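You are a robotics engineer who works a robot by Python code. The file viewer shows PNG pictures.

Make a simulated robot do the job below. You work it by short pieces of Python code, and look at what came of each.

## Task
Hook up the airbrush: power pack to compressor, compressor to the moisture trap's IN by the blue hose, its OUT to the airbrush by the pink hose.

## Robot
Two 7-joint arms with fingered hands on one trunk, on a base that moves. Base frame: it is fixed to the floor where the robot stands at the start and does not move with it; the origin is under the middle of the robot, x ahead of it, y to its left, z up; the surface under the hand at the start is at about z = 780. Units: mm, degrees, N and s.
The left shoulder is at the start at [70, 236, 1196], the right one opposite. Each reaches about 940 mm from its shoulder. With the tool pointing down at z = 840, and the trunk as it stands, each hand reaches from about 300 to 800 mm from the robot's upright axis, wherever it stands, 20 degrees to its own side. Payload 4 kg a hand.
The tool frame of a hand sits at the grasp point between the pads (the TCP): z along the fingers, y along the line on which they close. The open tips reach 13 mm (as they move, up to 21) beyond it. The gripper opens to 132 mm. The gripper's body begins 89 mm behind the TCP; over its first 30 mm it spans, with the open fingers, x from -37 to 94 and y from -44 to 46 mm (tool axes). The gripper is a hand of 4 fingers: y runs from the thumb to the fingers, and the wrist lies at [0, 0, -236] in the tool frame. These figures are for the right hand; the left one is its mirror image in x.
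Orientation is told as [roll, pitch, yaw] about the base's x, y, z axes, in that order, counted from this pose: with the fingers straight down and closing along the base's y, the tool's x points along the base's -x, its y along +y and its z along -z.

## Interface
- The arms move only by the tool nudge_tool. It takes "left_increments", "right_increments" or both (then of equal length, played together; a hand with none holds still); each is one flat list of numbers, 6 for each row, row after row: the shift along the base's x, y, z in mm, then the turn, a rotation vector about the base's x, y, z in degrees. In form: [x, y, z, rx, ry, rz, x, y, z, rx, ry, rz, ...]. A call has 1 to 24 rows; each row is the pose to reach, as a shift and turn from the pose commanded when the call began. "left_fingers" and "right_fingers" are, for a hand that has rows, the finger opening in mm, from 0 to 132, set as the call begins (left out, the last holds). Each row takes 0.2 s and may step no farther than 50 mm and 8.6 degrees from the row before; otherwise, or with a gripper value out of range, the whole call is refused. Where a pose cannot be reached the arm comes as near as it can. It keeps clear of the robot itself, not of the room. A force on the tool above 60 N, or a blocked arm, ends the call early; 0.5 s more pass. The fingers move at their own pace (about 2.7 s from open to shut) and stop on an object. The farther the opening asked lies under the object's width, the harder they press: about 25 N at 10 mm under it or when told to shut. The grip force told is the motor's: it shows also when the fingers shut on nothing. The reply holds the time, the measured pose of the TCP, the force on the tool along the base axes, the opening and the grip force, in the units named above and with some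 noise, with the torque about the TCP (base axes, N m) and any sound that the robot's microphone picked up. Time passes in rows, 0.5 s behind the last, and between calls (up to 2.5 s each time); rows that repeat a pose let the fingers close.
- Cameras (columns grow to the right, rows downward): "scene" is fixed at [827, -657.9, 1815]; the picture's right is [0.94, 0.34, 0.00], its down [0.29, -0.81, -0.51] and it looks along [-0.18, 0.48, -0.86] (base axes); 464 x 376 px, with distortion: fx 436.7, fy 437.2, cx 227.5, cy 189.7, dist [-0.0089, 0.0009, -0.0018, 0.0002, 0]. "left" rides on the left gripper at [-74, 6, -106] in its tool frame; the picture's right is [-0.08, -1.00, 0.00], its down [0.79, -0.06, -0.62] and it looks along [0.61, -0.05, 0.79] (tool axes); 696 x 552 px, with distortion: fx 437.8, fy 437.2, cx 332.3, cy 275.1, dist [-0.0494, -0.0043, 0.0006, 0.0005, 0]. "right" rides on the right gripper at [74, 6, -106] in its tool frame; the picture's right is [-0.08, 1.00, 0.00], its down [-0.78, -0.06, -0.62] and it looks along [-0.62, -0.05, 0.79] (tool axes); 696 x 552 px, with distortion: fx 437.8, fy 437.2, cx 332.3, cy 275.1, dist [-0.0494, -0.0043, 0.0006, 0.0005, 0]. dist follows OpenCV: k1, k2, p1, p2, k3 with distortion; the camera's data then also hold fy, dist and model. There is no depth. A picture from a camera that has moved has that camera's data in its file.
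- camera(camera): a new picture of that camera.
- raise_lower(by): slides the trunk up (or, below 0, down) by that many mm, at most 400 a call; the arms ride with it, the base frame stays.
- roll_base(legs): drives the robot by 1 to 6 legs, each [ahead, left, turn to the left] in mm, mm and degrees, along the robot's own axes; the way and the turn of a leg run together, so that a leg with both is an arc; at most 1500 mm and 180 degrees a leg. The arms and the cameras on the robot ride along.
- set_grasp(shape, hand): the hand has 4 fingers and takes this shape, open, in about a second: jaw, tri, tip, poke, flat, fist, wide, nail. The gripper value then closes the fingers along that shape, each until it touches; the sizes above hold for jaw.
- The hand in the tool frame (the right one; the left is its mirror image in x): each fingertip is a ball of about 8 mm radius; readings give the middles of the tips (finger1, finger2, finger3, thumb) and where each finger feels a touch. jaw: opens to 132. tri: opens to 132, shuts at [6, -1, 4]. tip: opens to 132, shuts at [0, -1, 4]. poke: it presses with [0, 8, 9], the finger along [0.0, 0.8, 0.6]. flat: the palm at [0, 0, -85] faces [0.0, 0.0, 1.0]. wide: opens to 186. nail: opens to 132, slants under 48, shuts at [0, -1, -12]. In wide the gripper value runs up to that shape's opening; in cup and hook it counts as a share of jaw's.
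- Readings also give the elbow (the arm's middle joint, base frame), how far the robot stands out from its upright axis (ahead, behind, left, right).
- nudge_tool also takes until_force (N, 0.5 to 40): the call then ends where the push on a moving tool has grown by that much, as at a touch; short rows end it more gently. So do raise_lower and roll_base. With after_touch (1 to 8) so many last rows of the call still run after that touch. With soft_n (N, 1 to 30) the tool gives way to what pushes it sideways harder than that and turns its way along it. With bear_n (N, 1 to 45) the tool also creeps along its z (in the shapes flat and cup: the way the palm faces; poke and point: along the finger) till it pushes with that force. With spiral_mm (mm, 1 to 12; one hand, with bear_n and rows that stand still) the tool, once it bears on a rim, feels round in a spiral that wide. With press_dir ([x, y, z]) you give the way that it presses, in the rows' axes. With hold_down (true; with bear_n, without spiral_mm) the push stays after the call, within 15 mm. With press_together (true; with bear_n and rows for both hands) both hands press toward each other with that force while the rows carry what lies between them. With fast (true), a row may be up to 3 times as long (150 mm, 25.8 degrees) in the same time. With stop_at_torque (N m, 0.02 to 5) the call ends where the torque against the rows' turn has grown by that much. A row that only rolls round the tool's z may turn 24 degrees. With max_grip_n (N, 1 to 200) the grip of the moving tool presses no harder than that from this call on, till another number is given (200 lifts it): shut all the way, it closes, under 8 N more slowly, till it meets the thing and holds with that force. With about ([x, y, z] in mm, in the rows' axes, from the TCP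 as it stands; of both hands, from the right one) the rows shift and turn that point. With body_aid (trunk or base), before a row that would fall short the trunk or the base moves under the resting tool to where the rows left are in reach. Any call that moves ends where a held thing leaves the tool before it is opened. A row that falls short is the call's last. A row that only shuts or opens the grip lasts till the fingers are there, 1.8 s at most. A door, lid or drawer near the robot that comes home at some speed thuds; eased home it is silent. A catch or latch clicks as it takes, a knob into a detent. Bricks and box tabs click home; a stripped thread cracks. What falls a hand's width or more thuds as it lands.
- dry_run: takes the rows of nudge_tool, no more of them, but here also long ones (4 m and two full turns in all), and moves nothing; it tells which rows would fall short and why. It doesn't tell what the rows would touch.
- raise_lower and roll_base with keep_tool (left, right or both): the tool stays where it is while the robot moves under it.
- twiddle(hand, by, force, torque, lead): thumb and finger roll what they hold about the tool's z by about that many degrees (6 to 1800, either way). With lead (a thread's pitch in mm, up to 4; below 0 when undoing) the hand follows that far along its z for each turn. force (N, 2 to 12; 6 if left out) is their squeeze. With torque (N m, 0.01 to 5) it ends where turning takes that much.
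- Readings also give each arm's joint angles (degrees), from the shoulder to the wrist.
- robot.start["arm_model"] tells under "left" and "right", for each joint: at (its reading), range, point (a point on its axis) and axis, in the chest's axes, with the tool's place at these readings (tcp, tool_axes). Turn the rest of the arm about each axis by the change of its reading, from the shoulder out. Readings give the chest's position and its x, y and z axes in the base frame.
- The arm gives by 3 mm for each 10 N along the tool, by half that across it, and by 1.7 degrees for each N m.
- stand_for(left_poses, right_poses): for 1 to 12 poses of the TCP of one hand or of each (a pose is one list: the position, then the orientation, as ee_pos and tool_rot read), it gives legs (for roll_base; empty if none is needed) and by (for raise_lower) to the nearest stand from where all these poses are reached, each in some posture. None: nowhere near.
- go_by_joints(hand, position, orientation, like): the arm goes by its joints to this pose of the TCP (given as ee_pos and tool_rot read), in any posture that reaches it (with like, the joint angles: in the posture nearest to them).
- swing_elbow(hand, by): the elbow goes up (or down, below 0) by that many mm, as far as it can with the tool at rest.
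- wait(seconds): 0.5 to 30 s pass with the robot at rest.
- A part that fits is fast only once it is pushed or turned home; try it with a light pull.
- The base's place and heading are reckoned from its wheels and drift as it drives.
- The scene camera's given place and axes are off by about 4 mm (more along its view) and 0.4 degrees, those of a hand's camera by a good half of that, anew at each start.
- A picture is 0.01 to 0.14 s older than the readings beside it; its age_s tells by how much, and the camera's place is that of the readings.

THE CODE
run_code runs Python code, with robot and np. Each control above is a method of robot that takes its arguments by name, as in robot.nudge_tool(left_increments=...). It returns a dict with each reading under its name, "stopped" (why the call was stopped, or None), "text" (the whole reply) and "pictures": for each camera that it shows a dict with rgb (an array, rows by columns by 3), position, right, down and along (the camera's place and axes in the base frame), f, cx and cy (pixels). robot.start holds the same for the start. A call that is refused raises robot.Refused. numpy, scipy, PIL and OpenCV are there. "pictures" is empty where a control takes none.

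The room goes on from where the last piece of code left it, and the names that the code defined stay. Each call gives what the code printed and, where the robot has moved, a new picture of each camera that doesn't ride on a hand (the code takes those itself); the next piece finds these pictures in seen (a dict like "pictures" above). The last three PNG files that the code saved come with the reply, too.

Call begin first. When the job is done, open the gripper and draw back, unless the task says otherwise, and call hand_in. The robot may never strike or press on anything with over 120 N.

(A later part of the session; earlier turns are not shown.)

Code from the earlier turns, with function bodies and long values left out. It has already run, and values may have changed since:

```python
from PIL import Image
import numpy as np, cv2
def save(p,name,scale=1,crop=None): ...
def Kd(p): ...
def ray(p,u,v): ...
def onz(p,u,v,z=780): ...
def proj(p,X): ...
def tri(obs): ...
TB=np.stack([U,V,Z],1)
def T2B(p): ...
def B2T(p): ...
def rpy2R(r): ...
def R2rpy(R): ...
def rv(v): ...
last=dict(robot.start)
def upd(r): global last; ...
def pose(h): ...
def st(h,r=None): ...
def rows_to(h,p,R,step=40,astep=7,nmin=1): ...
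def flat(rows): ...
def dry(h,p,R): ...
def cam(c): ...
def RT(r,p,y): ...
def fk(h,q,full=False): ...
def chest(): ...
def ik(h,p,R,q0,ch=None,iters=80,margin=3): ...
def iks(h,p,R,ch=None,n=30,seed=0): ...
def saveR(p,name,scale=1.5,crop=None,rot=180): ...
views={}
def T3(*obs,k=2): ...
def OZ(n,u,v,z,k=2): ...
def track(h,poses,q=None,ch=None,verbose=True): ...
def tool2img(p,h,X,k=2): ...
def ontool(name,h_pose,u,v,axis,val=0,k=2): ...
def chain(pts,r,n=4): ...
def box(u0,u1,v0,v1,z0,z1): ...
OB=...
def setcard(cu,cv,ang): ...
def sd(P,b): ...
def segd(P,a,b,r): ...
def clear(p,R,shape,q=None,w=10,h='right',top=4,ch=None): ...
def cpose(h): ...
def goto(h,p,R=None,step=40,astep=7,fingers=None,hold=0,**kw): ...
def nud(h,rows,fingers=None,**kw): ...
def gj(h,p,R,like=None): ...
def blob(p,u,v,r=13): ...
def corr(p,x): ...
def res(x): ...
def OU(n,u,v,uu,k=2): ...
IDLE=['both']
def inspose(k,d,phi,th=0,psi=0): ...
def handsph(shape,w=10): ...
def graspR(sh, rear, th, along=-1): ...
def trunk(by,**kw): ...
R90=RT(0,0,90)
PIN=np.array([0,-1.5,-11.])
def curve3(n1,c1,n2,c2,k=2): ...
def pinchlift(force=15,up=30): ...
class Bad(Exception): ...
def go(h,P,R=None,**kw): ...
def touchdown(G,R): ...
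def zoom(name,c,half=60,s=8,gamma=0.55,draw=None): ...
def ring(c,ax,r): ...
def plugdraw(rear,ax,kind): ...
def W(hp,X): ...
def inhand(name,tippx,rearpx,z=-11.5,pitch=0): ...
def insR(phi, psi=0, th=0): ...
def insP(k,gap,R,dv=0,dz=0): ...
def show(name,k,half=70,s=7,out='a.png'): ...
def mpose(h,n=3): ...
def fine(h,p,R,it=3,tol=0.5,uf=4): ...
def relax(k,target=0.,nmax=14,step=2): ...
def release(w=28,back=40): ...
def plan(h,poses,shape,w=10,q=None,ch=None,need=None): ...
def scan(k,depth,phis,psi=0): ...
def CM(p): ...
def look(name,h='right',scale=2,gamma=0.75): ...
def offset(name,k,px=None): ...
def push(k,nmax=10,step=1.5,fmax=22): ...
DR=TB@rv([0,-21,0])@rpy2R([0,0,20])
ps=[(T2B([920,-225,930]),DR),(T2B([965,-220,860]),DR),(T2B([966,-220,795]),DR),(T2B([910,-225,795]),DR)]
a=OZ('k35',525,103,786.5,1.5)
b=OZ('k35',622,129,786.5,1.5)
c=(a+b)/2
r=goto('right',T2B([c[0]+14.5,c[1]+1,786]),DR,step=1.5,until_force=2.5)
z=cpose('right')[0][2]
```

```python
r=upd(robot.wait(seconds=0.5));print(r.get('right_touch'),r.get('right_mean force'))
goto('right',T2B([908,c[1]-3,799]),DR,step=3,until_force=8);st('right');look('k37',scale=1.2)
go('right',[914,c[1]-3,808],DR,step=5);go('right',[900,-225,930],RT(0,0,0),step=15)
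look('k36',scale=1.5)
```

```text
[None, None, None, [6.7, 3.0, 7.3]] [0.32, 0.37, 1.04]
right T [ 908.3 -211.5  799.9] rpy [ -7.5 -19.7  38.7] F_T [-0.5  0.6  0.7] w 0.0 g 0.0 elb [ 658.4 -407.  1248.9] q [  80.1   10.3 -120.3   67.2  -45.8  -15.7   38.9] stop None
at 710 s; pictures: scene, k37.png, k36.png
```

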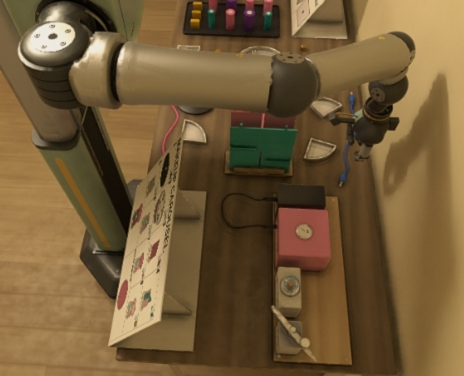

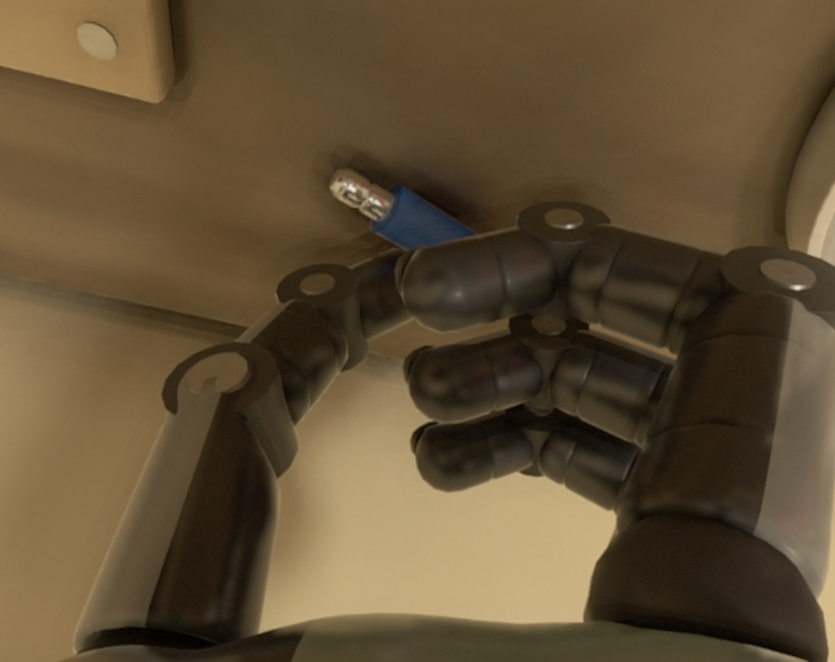

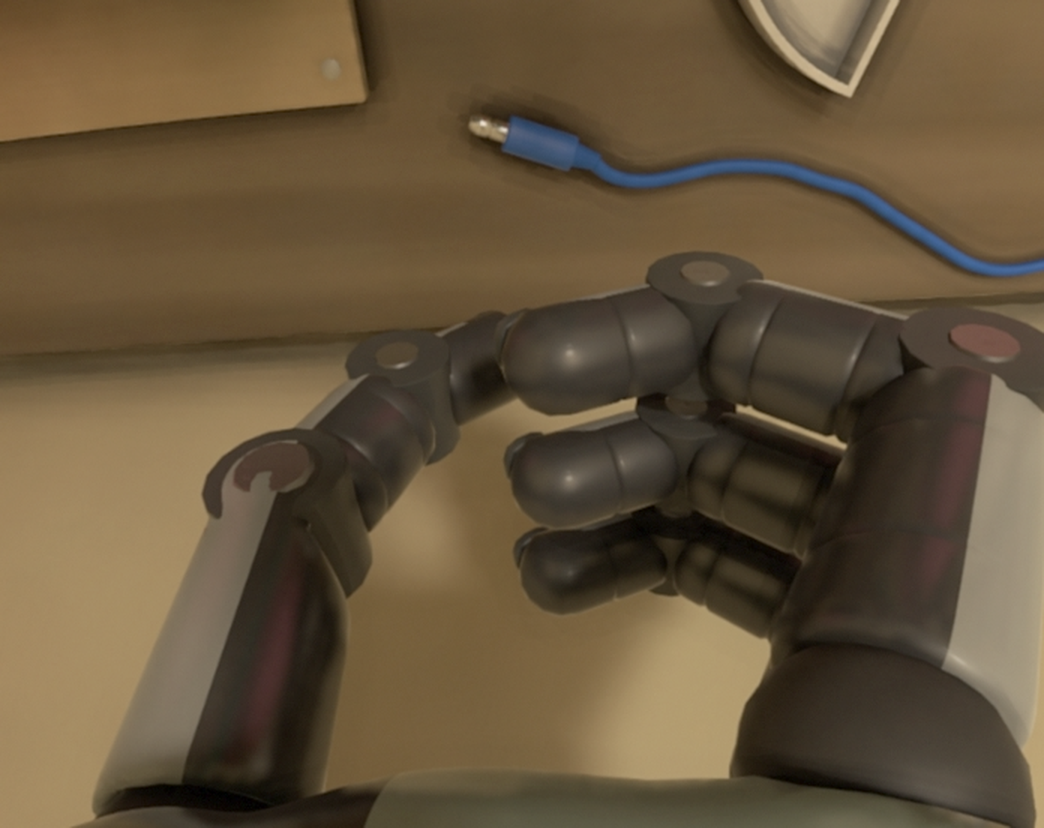

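```python
a=OZ('k36',507,135,786.5,1.5);b=OZ('k36',574,152,786.5,1.5);print(a,b)
R,d,yaw=graspR(a,b,0,1);g=(a+b)/2;g[2]=789;print(yaw,g)
OB['tray1']=box(790,885,-158,-65,780,802)
R=RT(0,0,86);G=T2B(g)-R@PIN
go('right',[880,-280,1000],RT(0,0,0),step=20)
upd(robot.set_grasp(shape='nail',hand='right'));nud('right',[[0]*6]*4,28);upd(robot.wait(seconds=1))
ps=[(T2B([895,-270,990]),RT(0,0,45)),(G+[0,0,180],R),(G+[0,0,80],R),(G,R)]
plan('right',ps,'nail',28,need=5)
for p,Rr in ps[:3]:go('right',B2T(p),Rr,step=15)
go('right',B2T(G)+[0,0,16],R,step=8,until_force=3);st('right');look('k38',scale=1.5)
```

```text
[ 890.5 -219.2  786.5] [ 898.3 -194.7  786.5]
72.20942261893754 [ 894.4 -207.   789. ]
[ 895. -270.  990.] e0 [ 103.   12. -125.   67.  -65.   25.   11.] [(40, 'th', 'wall'), (46, 'blk', 'wall'), (49, 'body', 'wall')]
[ 892.9 -206.8  958. ] e0 [ 102.    2. -133.   63.  -56.   30.  -21.] [(24, 'th', 'wall'), (28, 'f-23', 'rack'), (29, 'f23', 'rack')]
[ 892.9 -206.8  858. ] e0 [  91.   -2. -137.   53.  -50.   27.  -22.] [(24, 'th', 'wall'), (28, 'f-23', 'rack'), (29, 'f23', 'rack')]
[ 892.9 -206.8  778. ] e0 [  78.   -8. -143.   35.  -45.   31.  -24.] [(10, 'f-23', 'tray1'), (24, 'th', 'wall'), (28, 'f-23', 'rack')]
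right T [ 894.1 -206.8  794.3] rpy [  0.2  -0.2 103.3] F_T [-0.1  0.   0.1] w 28.0 g 0.1 elb [ 656.1 -318.2 1237.9] q [  78.6   -5.  -129.5   36.1  -55.7   22.4  -34.2] stop None
at 725 s; pictures: scene, k38.png
```

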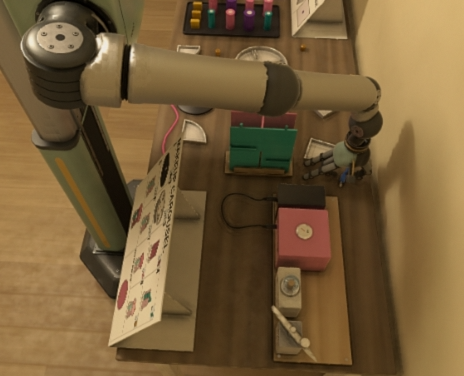

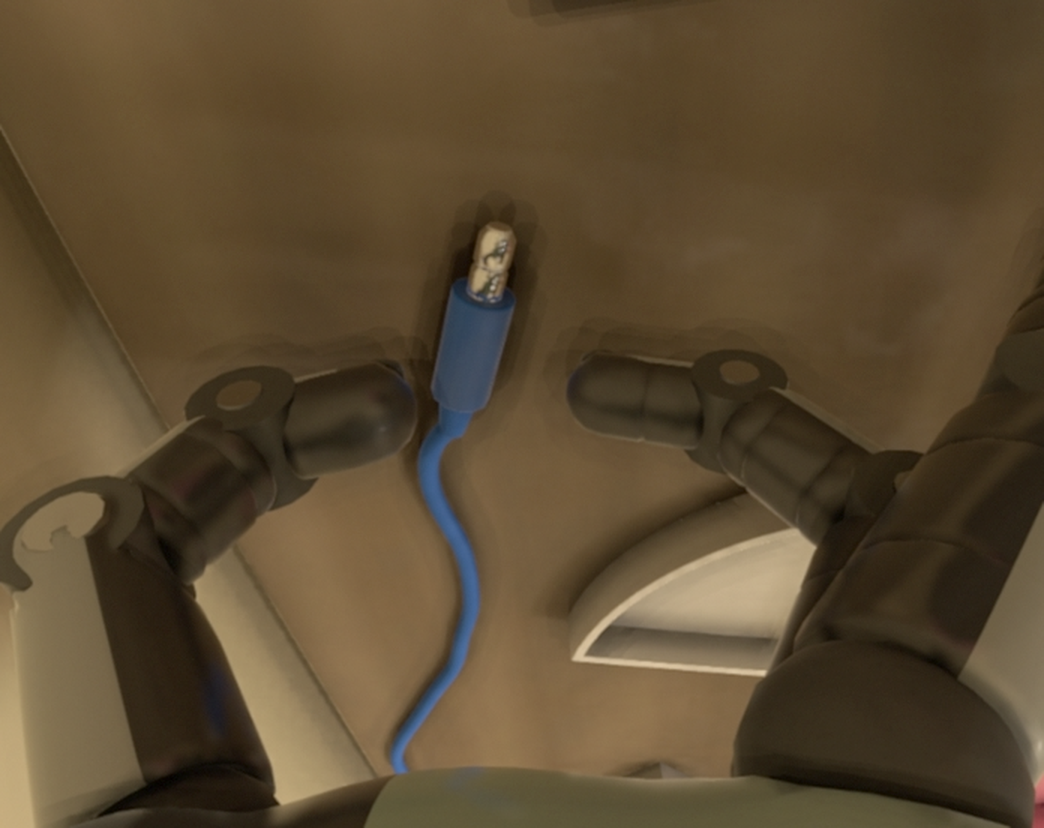

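```python
a=OZ('k38',484,295,786.5,1.5);b=OZ('k38',460,397,786.5,1.5);print(a,b);g=(a+b)/2;g[2]=789;G=T2B(g)-R@PIN
goto('right',G+[0,0,11],R,step=3)
touchdown(G,R)
pinchlift(25);look('k39',scale=1.5);st('right');print(last['right_fingertips'],last.get('right_touch'))
```

```text
[ 893.8 -221.2  786.5] [ 903.  -197.   786.5]
STOP/short stopped in row 11 (right hand): the force on the tool changed by as much as was asked; the commanded pose now lies on the row's line, as far along as the tool got 4.0 0.3 []
right T [ 897.5 -208.2  775.9] rpy [  0.2  -0.2 103.3] F_T [0.3 0.3 0.7] w 28.2 g 0.1 elb [ 645.1 -295.  1212.9] q [  74.1   -9.3 -133.    25.1  -55.    27.   -37.2] stop stopped in row 11 (right hand): the force on the tool changed by as much as was asked; the commanded pose now lies on the row's line, as far along as the tool got
pressed [0.18, -1.06, 3.02] [ 899.7 -207.1  777.4]
right T [ 898.1 -208.   805.8] rpy [  0.2  -0.2 103.3] F_T [-0.7 -0.3  0.6] w 7.4 g 24.3 elb [ 659.1 -317.9 1241.5] q [  78.8   -4.7 -126.6   35.2  -58.3   21.1  -36.8] stop None
[[23.6, 77.9, 2.9], [0.0, 10.3, -12.0], [-23.2, 78.1, 4.4], [0.4, -14.5, -14.4]] [None, [1.2, 4.6, -11.7], None, [-0.5, -7.7, -12.9]]
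right T [ 898.  -208.   805.7] rpy [  0.2  -0.2 103.3] F_T [ 0.7 -0.2 -0.9] w 7.4 g 25.5 elb [ 659.1 -317.9 1241.5] q [  78.8   -4.7 -126.6   35.2  -58.3   21.1  -36.8] stop None
[[23.6, 77.9, 2.9], [0.0, 10.3, -12.0], [-23.2, 78.1, 4.4], [0.4, -14.5, -14.4]] [None, [0.6, 4.5, -12.8], None, [-1.1, -7.6, -12.2]]
at 736 s; pictures: scene, k39.png
```

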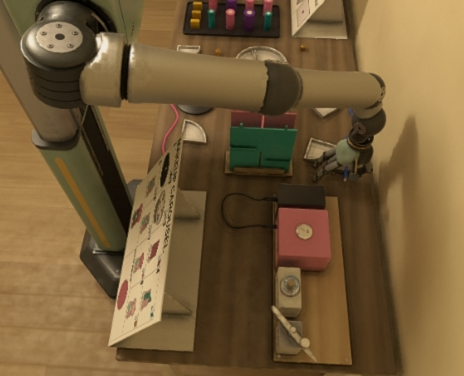

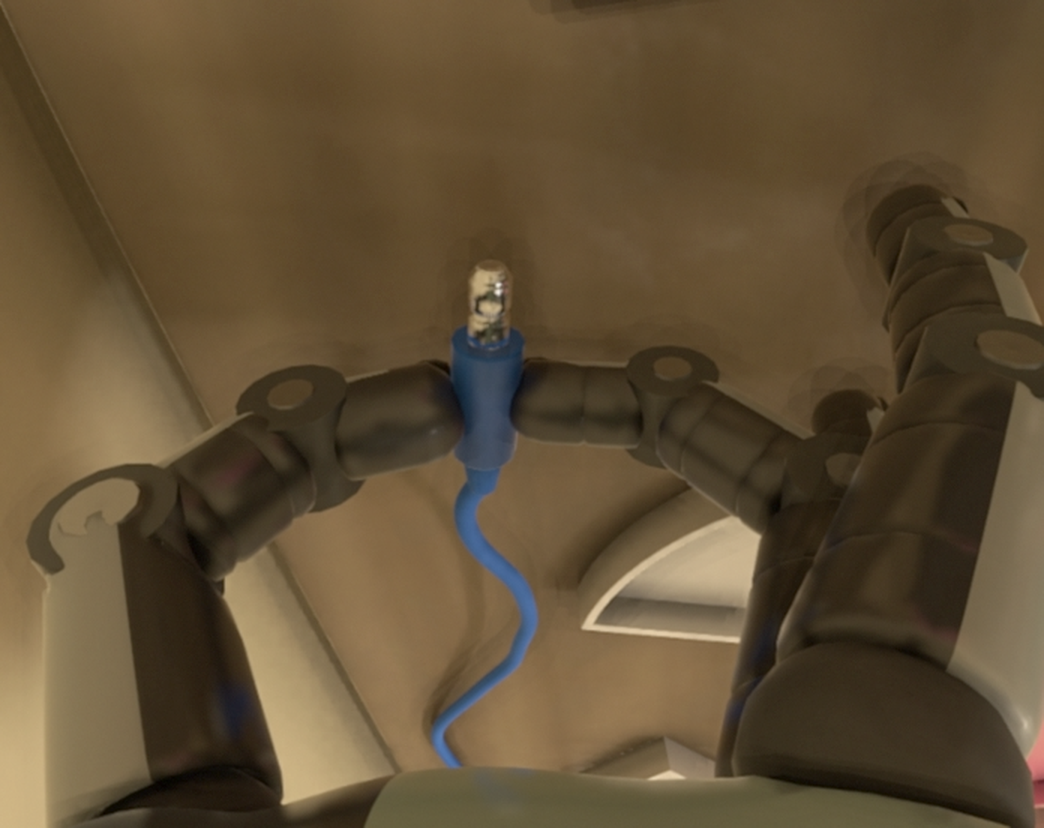

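```python
try:
    go('right',[903,-215,920],R90,step=15);go('right',[900,-260,1020],R90,step=15);go('right',[895,-320,1090],R90,step=15)
    r=trunk(140);assert not r['stopped']
    upd(robot.wait(seconds=1));st('right')
except Bad as e:print('bad',e)
look('k40',scale=1.2)
```

```text
None [ 257.9 -132.5 1457.3]
right T [ 894.8 -319.2 1224.8] rpy [  0.    0.1 107. ] F_T [ 0.3 -0.7 -0.3] w 7.3 g 25.1 elb [ 637.8 -457.7 1578. ] q [ 113.9   18.4 -122.2   70.6  -74.8   29.1  -40.4] stop None
at 746 s; pictures: scene, k40.png
```

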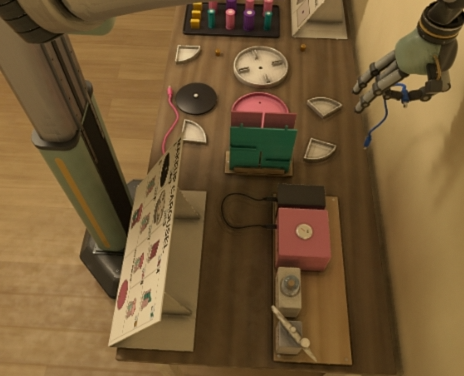

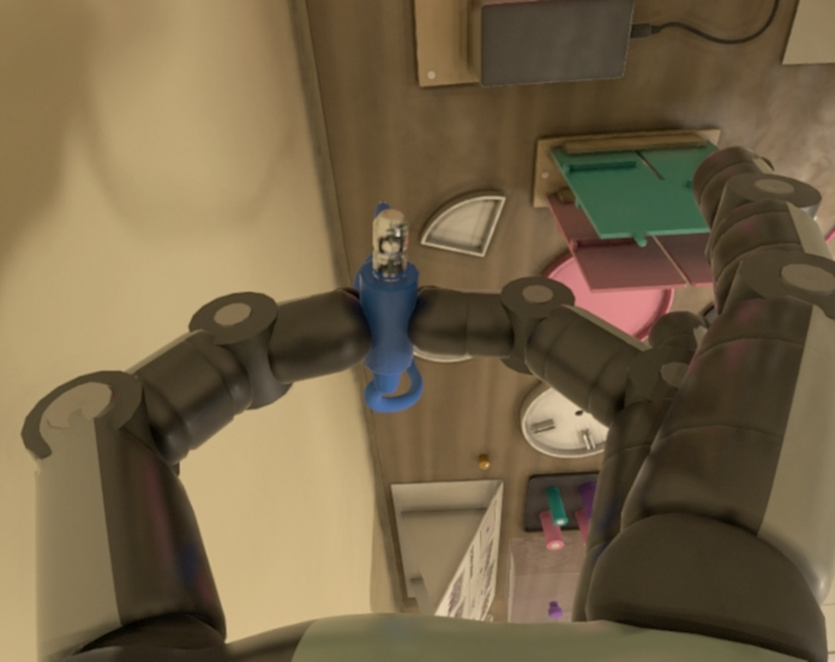

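```python
print(B2T(tri([(views['k40'],382/1.2,208/1.2),(seen['scene'],365,147)])[0]))
go('right',[860,-340,1225],R90,step=10)
r=upd(robot.roll_base(legs=[[0,-170,0]]));CMD={'left':None,'right':None};print(r['stopped'],r['robot x, y, heading'],B2T(r['chest position']))
try:
    go('right',[740,-510,1225],R90,step=12);go('right',[625,-500,1200],R90,step=12);upd(robot.wait(seconds=2));st('right')
except Bad as e:print(e)
look('k41',scale=1.5)
```

```text
[ 914.2 -202.7  915.7]
None [328.0, -217.8, 17.2] [ 256.3 -300.3 1457.7]
right T [ 625.3 -499.3 1199.7] rpy [  0.   -0.1 107.6] F_T [ 0.6  0.6 -0.4] w 7.3 g 24.8 elb [ 552.4 -769.8 1591.3] q [ 122.2   44.3 -115.9  137.8  -71.6   13.3   -0.1] stop None
at 759 s; pictures: scene, k41.png
```

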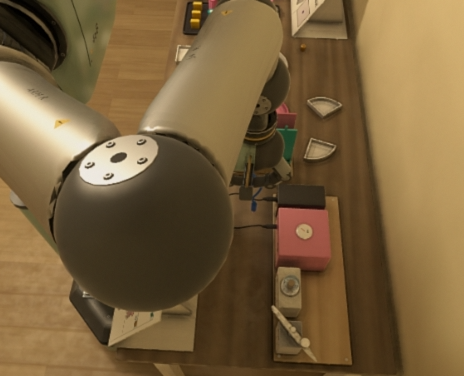

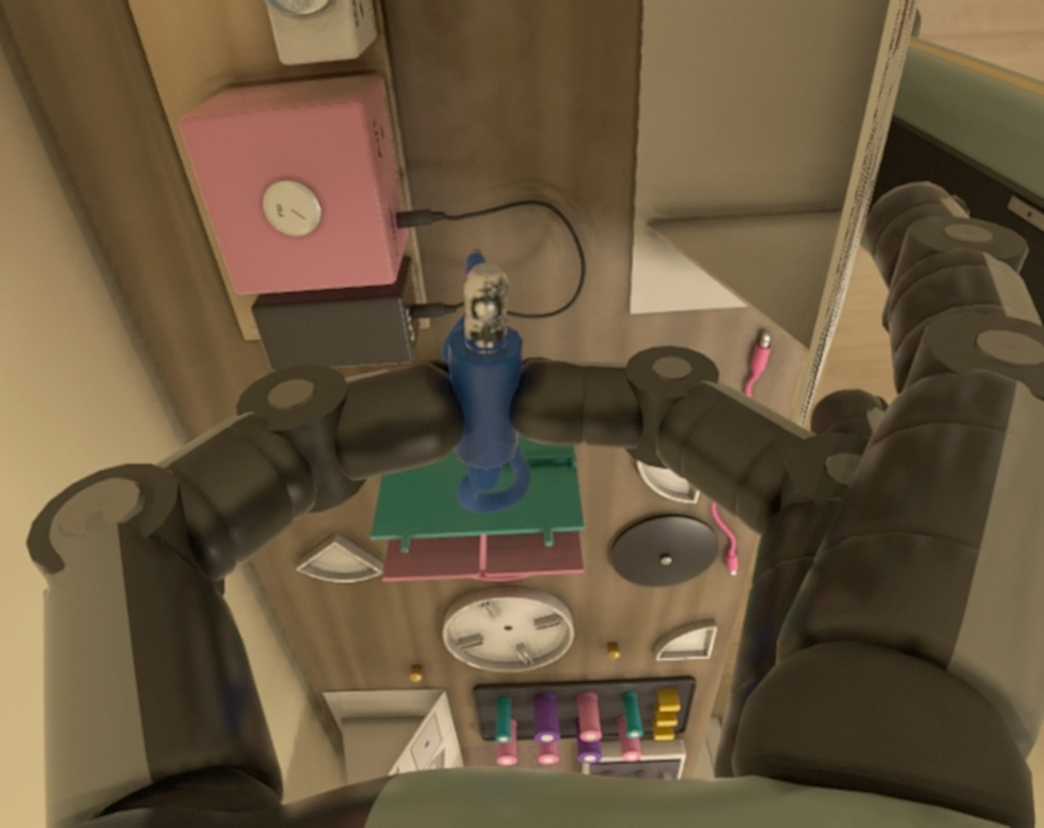

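```python
print('board FL',OZ('k41',428,327,791,1.5),'gauge',OZ('k41',292,208,880,1.5),'cardBL',OZ('k41',631,313,783,1.5),'pinktip',OZ('k41',766,333,786.5,1.5))
try:
    go('right',[612,-540,1090],R90,step=12);upd(robot.wait(seconds=1))
    go('right',[608,-580,1030],R90,step=10)
    go('right',[598,-650,930],R90,step=12)
    go('right',[585,-695,840],R90,step=12);st('right')
except Bad as e:print('bad',e)
look('k42',scale=1.5)
```

```text
board FL [ 703.  -276.1  791. ] gauge [ 767.3 -426.3  880. ] cardBL [ 518.  -273.3  783. ] pinktip [ 391.7 -246.   786.5]
right T [ 584.4 -695.5  840.6] rpy [  0.1  -0.3 107.6] F_T [-0.5  0.7 -0.5] w 7.3 g 25.2 elb [ 475.4 -845.2 1375.2] q [  66.5   63.5 -123.8  101.4  -36.6  -19.4  -59.1] stop None
at 772 s; pictures: scene, k42.png
```

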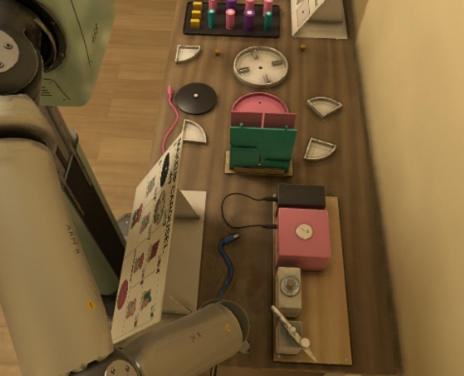

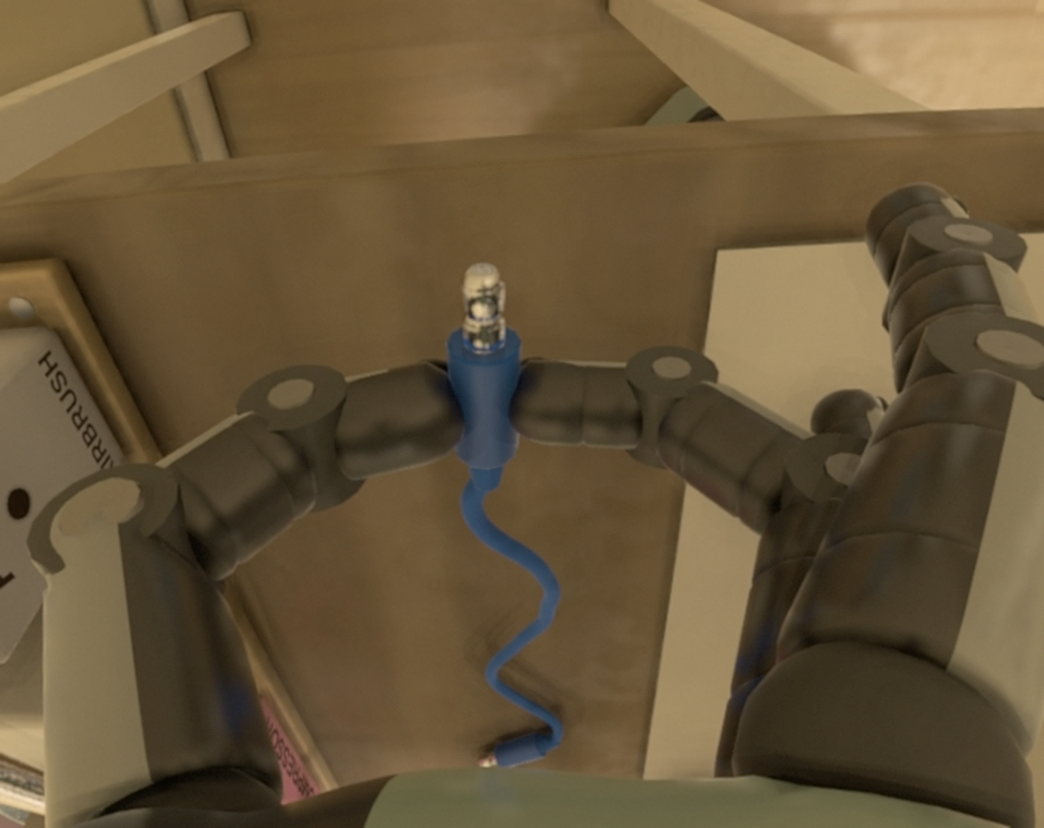

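```python
print('edge',OZ('k42',500,163,780,1.5),OZ('k42',900,140,780,1.5))
Rp=TB@rv([0,8,0])@rpy2R([0,0,90])
go('right',[572,-696,800],Rp,step=6,until_force=4)
r=goto('right',T2B([572,-696,778]),Rp,step=2,until_force=2);st('right')
nud('right',[[0,0,0.5,0,0,0]]*4,30)
go('right',[580,-694,830],Rp,step=10);go('right',[615,-640,900],R90,step=15)
go('right',[610,-480,890],RT(0,0,50),step=20);st('right');look('k43',scale=1.5)
```

```text
edge [ 581.1 -718.   780. ] [ 479.6 -717.9  780. ]
STOP/short stopped in row 11 (right hand): the force on the tool changed by as much as was asked; the commanded pose now lies on the row's line, as far along as the tool got 4.1 0.3 []
right T [ 571.4 -696.   782.1] rpy [  8.2  -0.1 107.2] F_T [0.6 0.9 1. ] w 7.3 g 24.9 elb [ 512.6 -809.1 1334.4] q [  60.    53.2 -123.1   86.4  -38.5   -9.9  -57.7] stop stopped in row 11 (right hand): the force on the tool changed by as much as was asked; the commanded pose now lies on the row's line, as far along as the tool got
right T [ 609.7 -479.4  891.1] rpy [ 0.2  0.  67.6] F_T [-0.5 -0.3  0.2] w 30.1 g 0.0 elb [ 581.  -739.1 1327.6] q [  64.6   38.2 -109.5  108.6  -61.3  -29.7   15.7] stop None
at 787 s; pictures: scene, k43.png
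```

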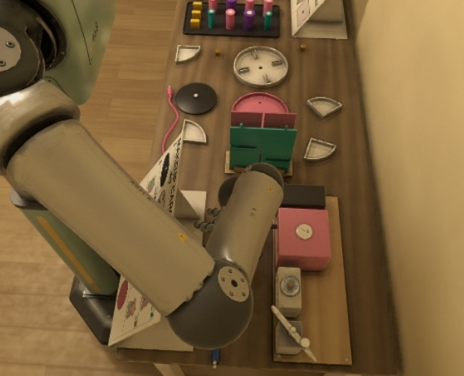

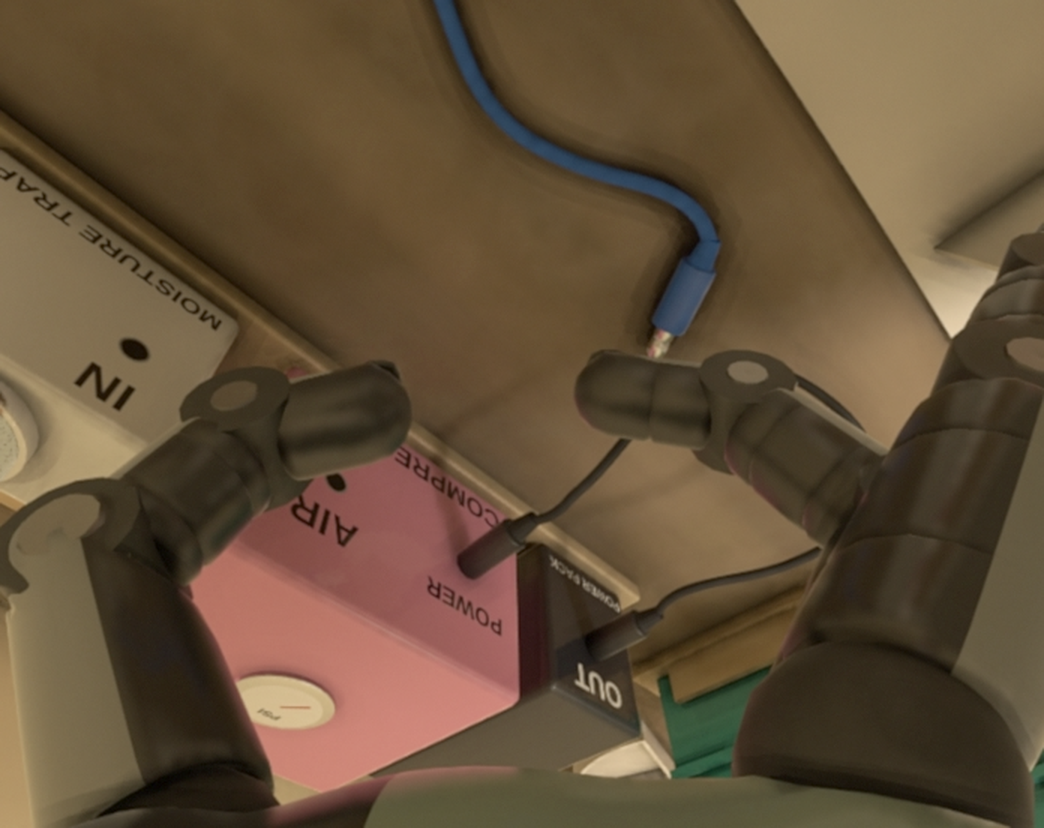

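```python
a=OZ('k43',668,325,786.5,1.5);b=OZ('k43',699,268,786.5,1.5);print(a,b)
go('right',[625,-395,900],RT(0,0,15),step=15);look('k44',scale=1.5)
```

```text
[ 597.2 -399.9  786.5] [ 575.7 -411.4  786.5]
at 789 s; pictures: scene, k44.png
```

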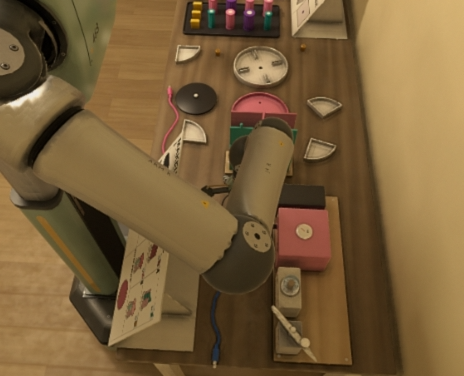

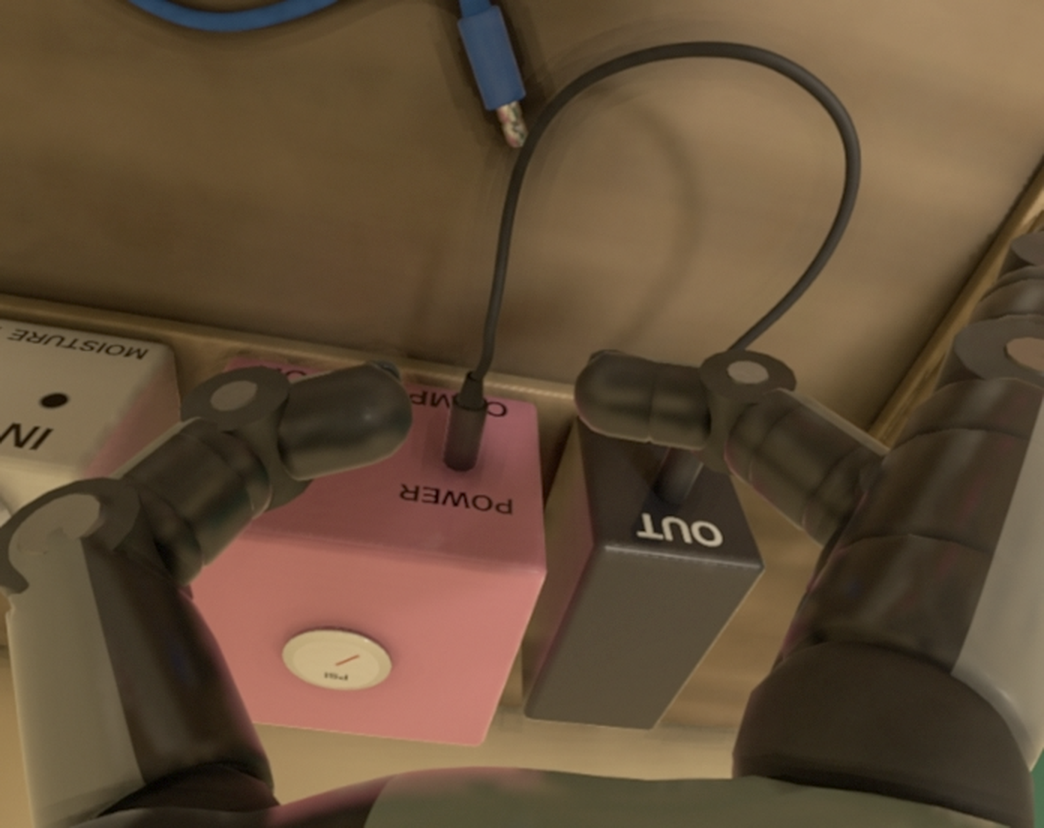

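```python
curve3('k41',[(470,213),(510,204),(545,204),(572,228),(584,262),(578,293),(555,313)],'k44',[(487,360),(500,280),(515,190),(545,120),(600,72),(700,48),(790,70),(845,130),(850,195),(815,270),(750,335)],k=1.5)
a=OZ('k44',502,95,786.5,1.5);b=OZ('k44',480,18,786.5,1.5);print(a,b)
setcard(422,-482,-1)
g=(a+b)/2;g[2]=789;R=TB@rv([0,1.5,0])@rpy2R([0,0,60]);G=T2B(g)-R@PIN
IDLE[0]='open';plan('right',[(G+[0,0,110],R),(G+[0,0,50],R),(G,R)],'nail',34)
```

```text
(470, 213) (0.2, 20, array([ 653.1, -388.2,  813.1]))
(510, 204) (0.0, 57, array([ 621.8, -389.2,  802.1]))
(545, 204) (0.0, 100, array([ 593. , -376.6,  773.2]))
(572, 228) (0.2, 108, array([ 576.6, -381.6,  840. ]))
(584, 262) (0.0, 45, array([ 577.9, -400.1,  937.8]))
(578, 293) (0.2, 197, array([ 569.6, -315.2,  817.1]))
(555, 313) (0.0, 287, array([ 594.4, -349.1,  908.4]))
[ 594.1 -398.   786.5] [ 574.2 -408.6  786.5]
[ 582.6 -402.6  888. ] e0 [  64.   26. -110.  106.  -65.  -30.   18.] [(33, 'f23', 'rib1'), (54, 'cam', 'card'), (56, 'f-23', 'rib1')]
[ 582.6 -402.6  828. ] e0 [  59.   23. -113.   96.  -57.  -31.    9.] [(9, 'f23', 'rib1'), (32, 'f-23', 'rib1'), (57, 'f0', 'rib1')]
[ 582.6 -402.6  778. ] e0 [  54.   21. -115.   87.  -50.  -30.    2.] [(2, 'f23', 'rib1'), (18, 'f-23', 'rib1'), (35, 'f0', 'rib1')]
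at 789 s; pictures: none, as the robot has not moved
```

```python
R=TB@rv([0,1.5,0])@rpy2R([0,0,64]);G=T2B(g)-R@PIN
plan('right',[(G+[0,0,110],R),(G+[0,0,50],R),(G+[0,0,25],R),(G,R)],'nail',36,need=4)
go('right',B2T(G)+[12,0,110],R,step=12,fingers=36)
go('right',B2T(G)+[0,0,50],R,step=8,until_force=2.5)
go('right',B2T(G)+[0,0,14],R,step=5,until_force=2.5);st('right');look('k45',scale=1.5)
```

```text
[ 582.5 -402.6  888. ] e0 [  64.   25. -111.  106.  -65.  -29.   14.] [(34, 'f23', 'rib1'), (50, 'f-23', 'rib1'), (58, 'cam', 'card')]
[ 582.5 -402.6  828. ] e0 [  59.   23. -114.   96.  -57.  -30.    5.] [(13, 'f23', 'rib1'), (26, 'f-23', 'rib1'), (56, 'f0', 'rib1')]
[ 582.5 -402.6  803. ] e0 [  57.   22. -115.   92.  -53.  -30.    2.] [(10, 'f23', 'rib1'), (17, 'f-23', 'rib1'), (45, 'f0', 'rib1')]
[ 582.5 -402.6  778. ] e0 [  55.   20. -116.   87.  -50.  -29.   -2.] [(10, 'f23', 'rib1'), (11, 'f-23', 'rib1'), (34, 'f0', 'rib1')]
right T [ 582.9 -402.3  791.8] rpy [ 1.1  0.7 81.5] F_T [-0.1 -0.8  0.2] w 34.0 g 0.0 elb [ 591.5 -641.2 1262.6] q [  56.2   21.  -116.    90.   -51.1  -30.3    1.1] stop None
at 797 s; pictures: scene, k45.png
```

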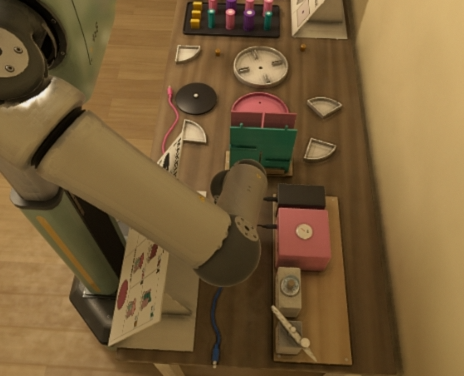

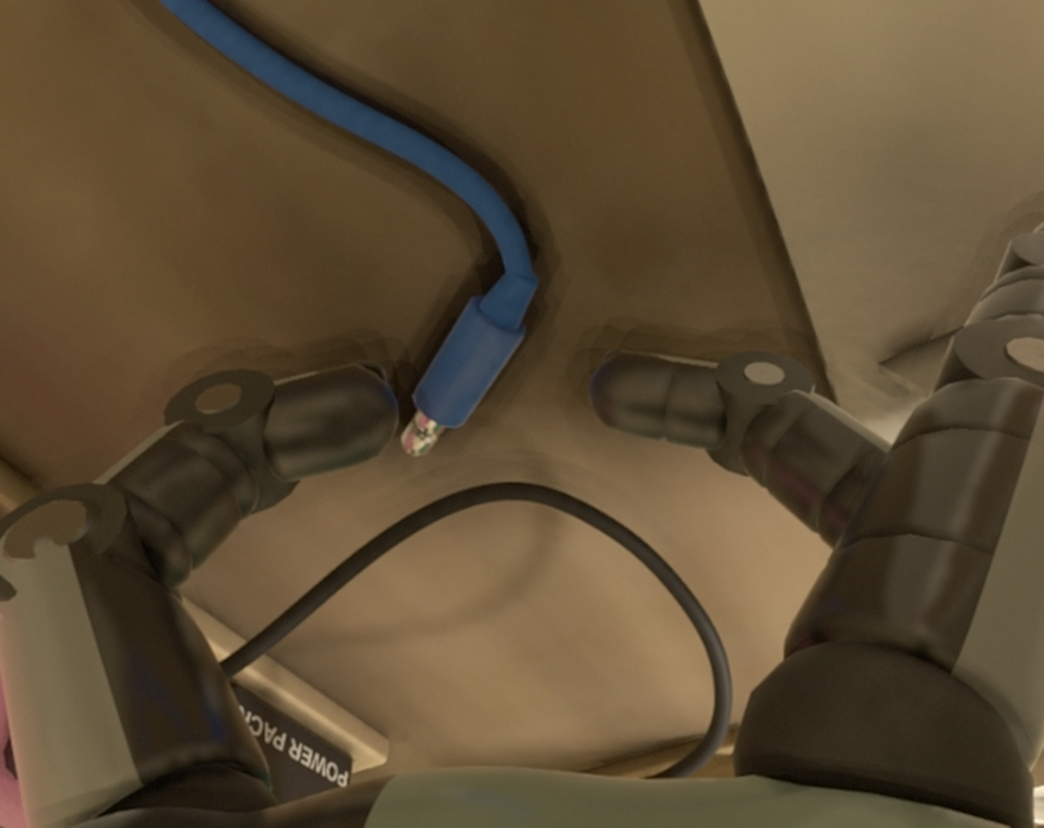

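```python
a=OZ('k45',440,410,786.5,1.5);b=OZ('k45',497,315,786.5,1.5);hinge=OZ('k45',519,281,786.5,1.5);print(a,b,hinge)
g=(a+b)/2;g[2]=789;G=T2B(g)-R@PIN
goto('right',G+[0,0,10],R,step=3)
r=goto('right',G-[0,0,6],R,step=1.5,until_force=2.5);st('right');z=cpose('right')[0][2]
dh=np.array([np.cos(np.radians(64)),np.sin(np.radians(64)),0]);g2=hinge+dh*17;g2[2]=789;G2=T2B(g2)-R@PIN;G2[2]=z+1.2;print(B2T(G),B2T(G2))
r=goto('right',G2,R,step=2,until_force=4)
nud('right',[[0]*6]*4,17);look('k46',scale=1.5);st('right')
```

```text
[ 597.9 -398.6  786.5] [ 575.2 -412.6  786.5] [ 567.9 -416.8  786.5]
STOP/short stopped in row 10 (right hand): the force on the tool changed by as much as was asked; the commanded pose now lies on the row's line, as far along as the tool got 4.9 0.3 []
right T [ 586.2 -405.1  776.8] rpy [ 1.1  0.7 81.5] F_T [-0.8  0.5  0.5] w 36.4 g 0.0 elb [ 588.6 -639.3 1254.1] q [  55.    20.5 -116.4   87.1  -49.1  -29.5   -1.2] stop stopped in row 10 (right hand): the force on the tool changed by as much as was asked; the commanded pose now lies on the row's line, as far along as the tool got
[ 584.9 -404.9  778. ] [ 573.7 -400.8  778. ]
right T [ 573.3 -399.4  777.9] rpy [ 1.5  0.9 81.4] F_T [-0.2  0.2  0.2] w 16.6 g 0.0 elb [ 586.  -638.  1254.8] q [  54.4   20.2 -116.3   88.2  -49.9  -30.5    0.1] stop None
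at 806 s; pictures: scene, k46.png
```

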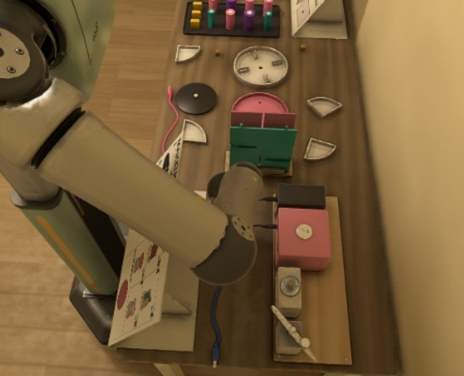

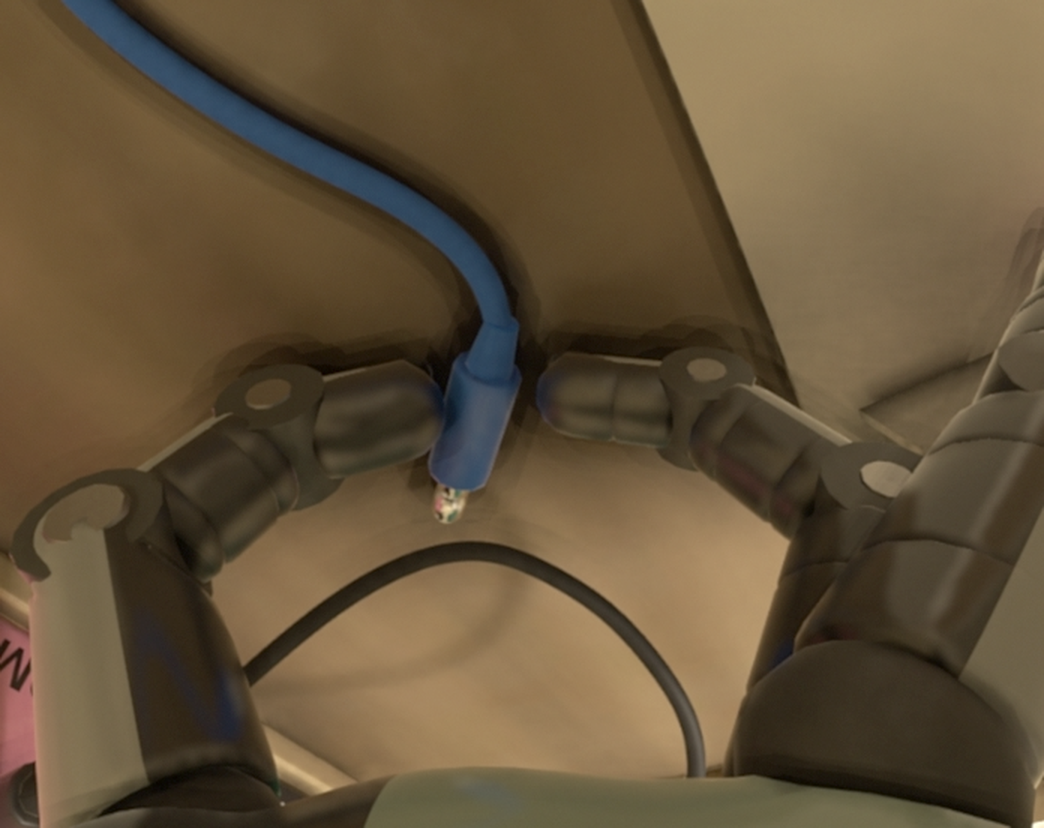

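```python
nud('right',[list(R[:,1]*2.5)+[0,0,0]]*3)
nud('right',[[0]*6]*4,10,max_grip_n=6);st('right')
nud('right',[[0]*6]*4,19);look('k47',scale=1.5);st('right')
```

```text
right T [ 569.3 -396.1  780.3] rpy [ 2.1  0.5 81.5] F_T [-0.6  0.6  4.1] w 9.1 g 1.6 elb [ 588.8 -640.2 1255. ] q [  54.3   20.5 -116.1   88.7  -49.8  -30.2    0.1] stop None
right T [ 568.3 -398.2  780.1] rpy [ 2.2  0.8 81.5] F_T [-1.2  1.6  2.4] w 18.6 g 0.0 elb [ 585.  -641.4 1253.8] q [  54.3   20.3 -116.1   88.5  -50.   -30.     0.2] stop None
at 811 s; pictures: scene, k47.png
```

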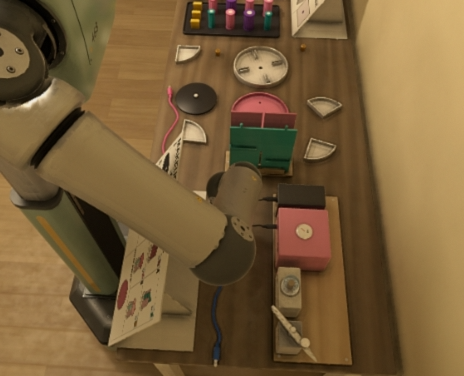

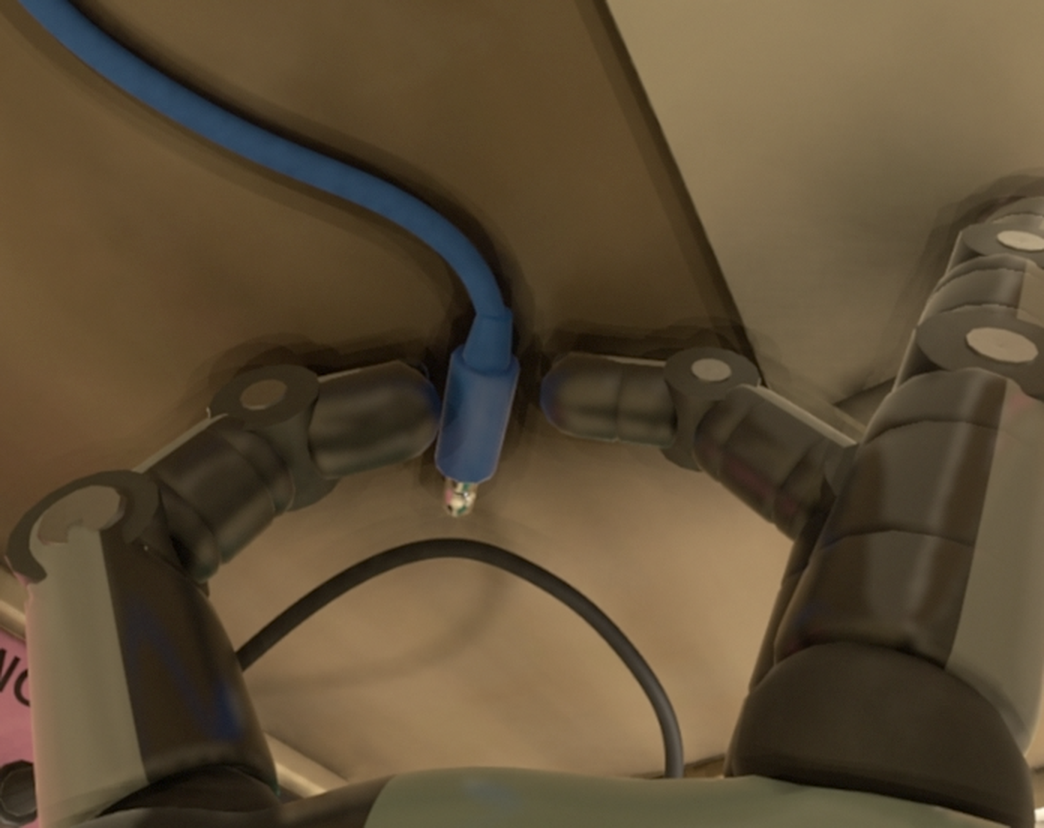

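```python
b=OZ('k47',487,360,786.5,1.5);a=OZ('k47',463,470,786.5,1.5);print(a,b);d=(a-b)/np.linalg.norm(a-b);print(np.degrees(np.arctan2(d[1],d[0])))
g=b+d*4.5;g[2]=789;R=TB@rv([0,2.5,0])@rpy2R([0,0,63]);G=T2B(g)-R@PIN
CMD['right']=None;p,_=cpose('right')
goto('right',p+[0,0,16],R,step=4,fingers=23);upd(robot.wait(seconds=1.5));print(last['right_fingertips'])
goto('right',G+[0,0,12],R,step=3);look('k48',scale=0)
touchdown(G,R);look('k48',scale=1.5)
```

```text
[ 584.2 -386.1  786.5] [ 565.8 -407.   786.5]
48.71708236700077
[[22.7, 100.6, -10.2], [-0.7, 18.6, -11.0], [-23.1, 101.8, -11.8], [-0.5, -20.6, -13.6]]
STOP/short stopped in row 11 (right hand): the force on the tool changed by as much as was asked; the commanded pose now lies on the row's line, as far along as the tool got 6.3 0.4 []
right T [ 567.7 -404.8  778.1] rpy [ 1.9  0.9 80.5] F_T [0.4 0.8 0.3] w 22.9 g 0.0 elb [ 580.3 -644.9 1251.5] q [  53.7   21.1 -115.9   88.8  -49.8  -30.9    0.5] stop stopped in row 11 (right hand): the force on the tool changed by as much as was asked; the commanded pose now lies on the row's line, as far along as the tool got
pressed [-0.13, -0.21, 3.89] [ 567.8 -404.7  778. ]
at 822 s; pictures: scene, k48.png
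```

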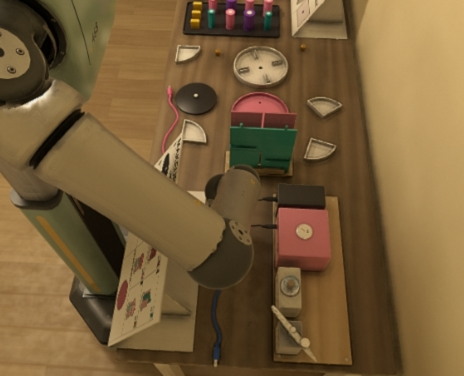

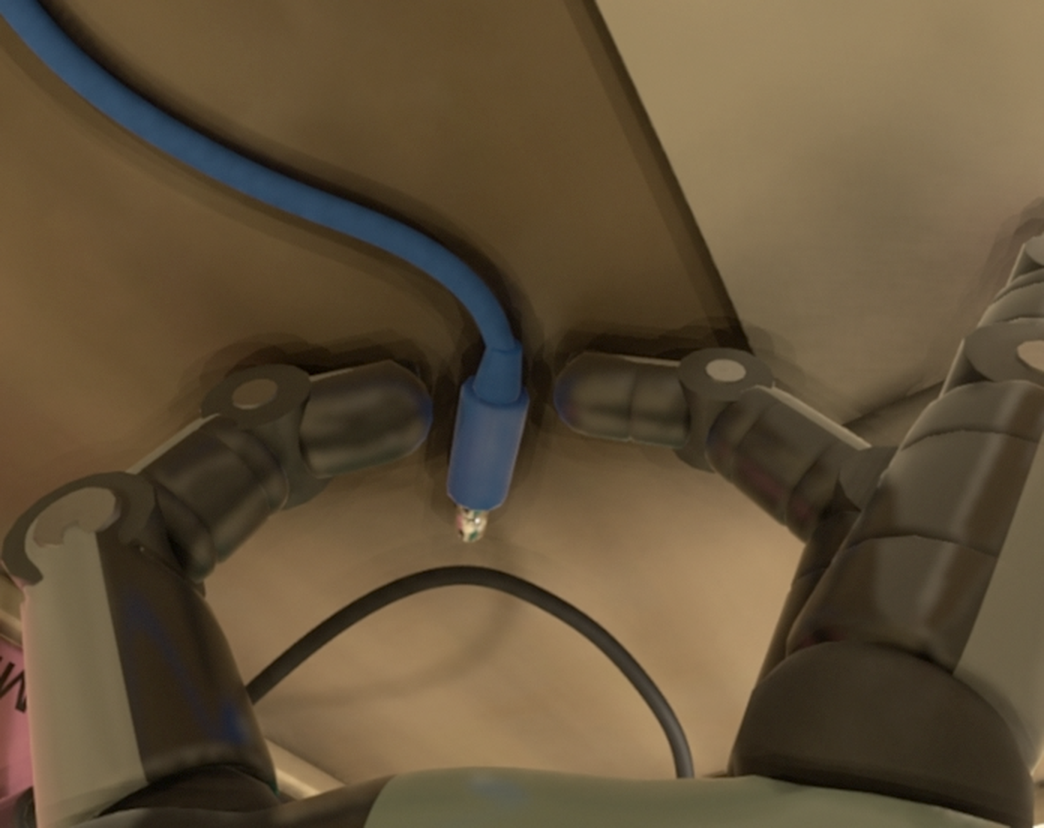

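```python
f=-R[:,0]*2.3
nud('right',[[0,0,4,0,0,0],list(f+[0,0,4])+[0,0,0],list(f+[0,0,4])+[0,0,0],list(f)+[0,0,0],list(f)+[0,0,0],list(f)+[0,0,0]]);print(last.get('right_mean force'));st('right')
look('k48',scale=0)
pinchlift(25,25);look('k49',scale=1.5);st('right');print(last['right_fingertips'],last.get('right_touch'))
Image.fromarray(np.hstack([zoom('k48',(323,295),75,5),zoom('k49',(323,295),75,5)])).save('a.png')
```

```text
[0.39, -1.06, 4.64]
right T [ 569.3 -403.1  776.7] rpy [ 1.6  1.  80.5] F_T [-0.1 -0.7  5. ] w 23.4 g 0.0 elb [ 584.6 -641.3 1254.1] q [  53.6   20.7 -115.7   88.2  -49.9  -30.9    0.4] stop None
right T [ 568.9 -401.2  800.7] rpy [ 1.8  1.1 80.5] F_T [-0.4  0.4  0.1] w 7.7 g 24.8 elb [ 587.7 -649.  1260.7] q [  55.4   22.2 -114.3   92.9  -53.6  -31.7    3.5] stop None
[[23.0, 79.9, 3.8], [0.0, 10.2, -11.6], [-23.0, 78.9, 3.7], [-1.0, -13.7, -14.1]] [None, [-0.3, 5.0, -11.7], None, [0.0, -8.8, -13.8]]
right T [ 569.  -401.2  800.7] rpy [ 1.8  1.1 80.5] F_T [-1.6  0.1 -0.4] w 7.7 g 25.6 elb [ 587.7 -649.  1260.7] q [  55.4   22.2 -114.3   92.9  -53.6  -31.7    3.5] stop None
[[23.0, 79.9, 3.8], [0.0, 10.2, -11.6], [-23.0, 78.9, 3.7], [-1.0, -13.7, -14.1]] [None, [0.8, 4.7, -12.2], None, [-1.1, -8.8, -13.8]]
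at 828 s; pictures: scene, k49.png, a.png
```

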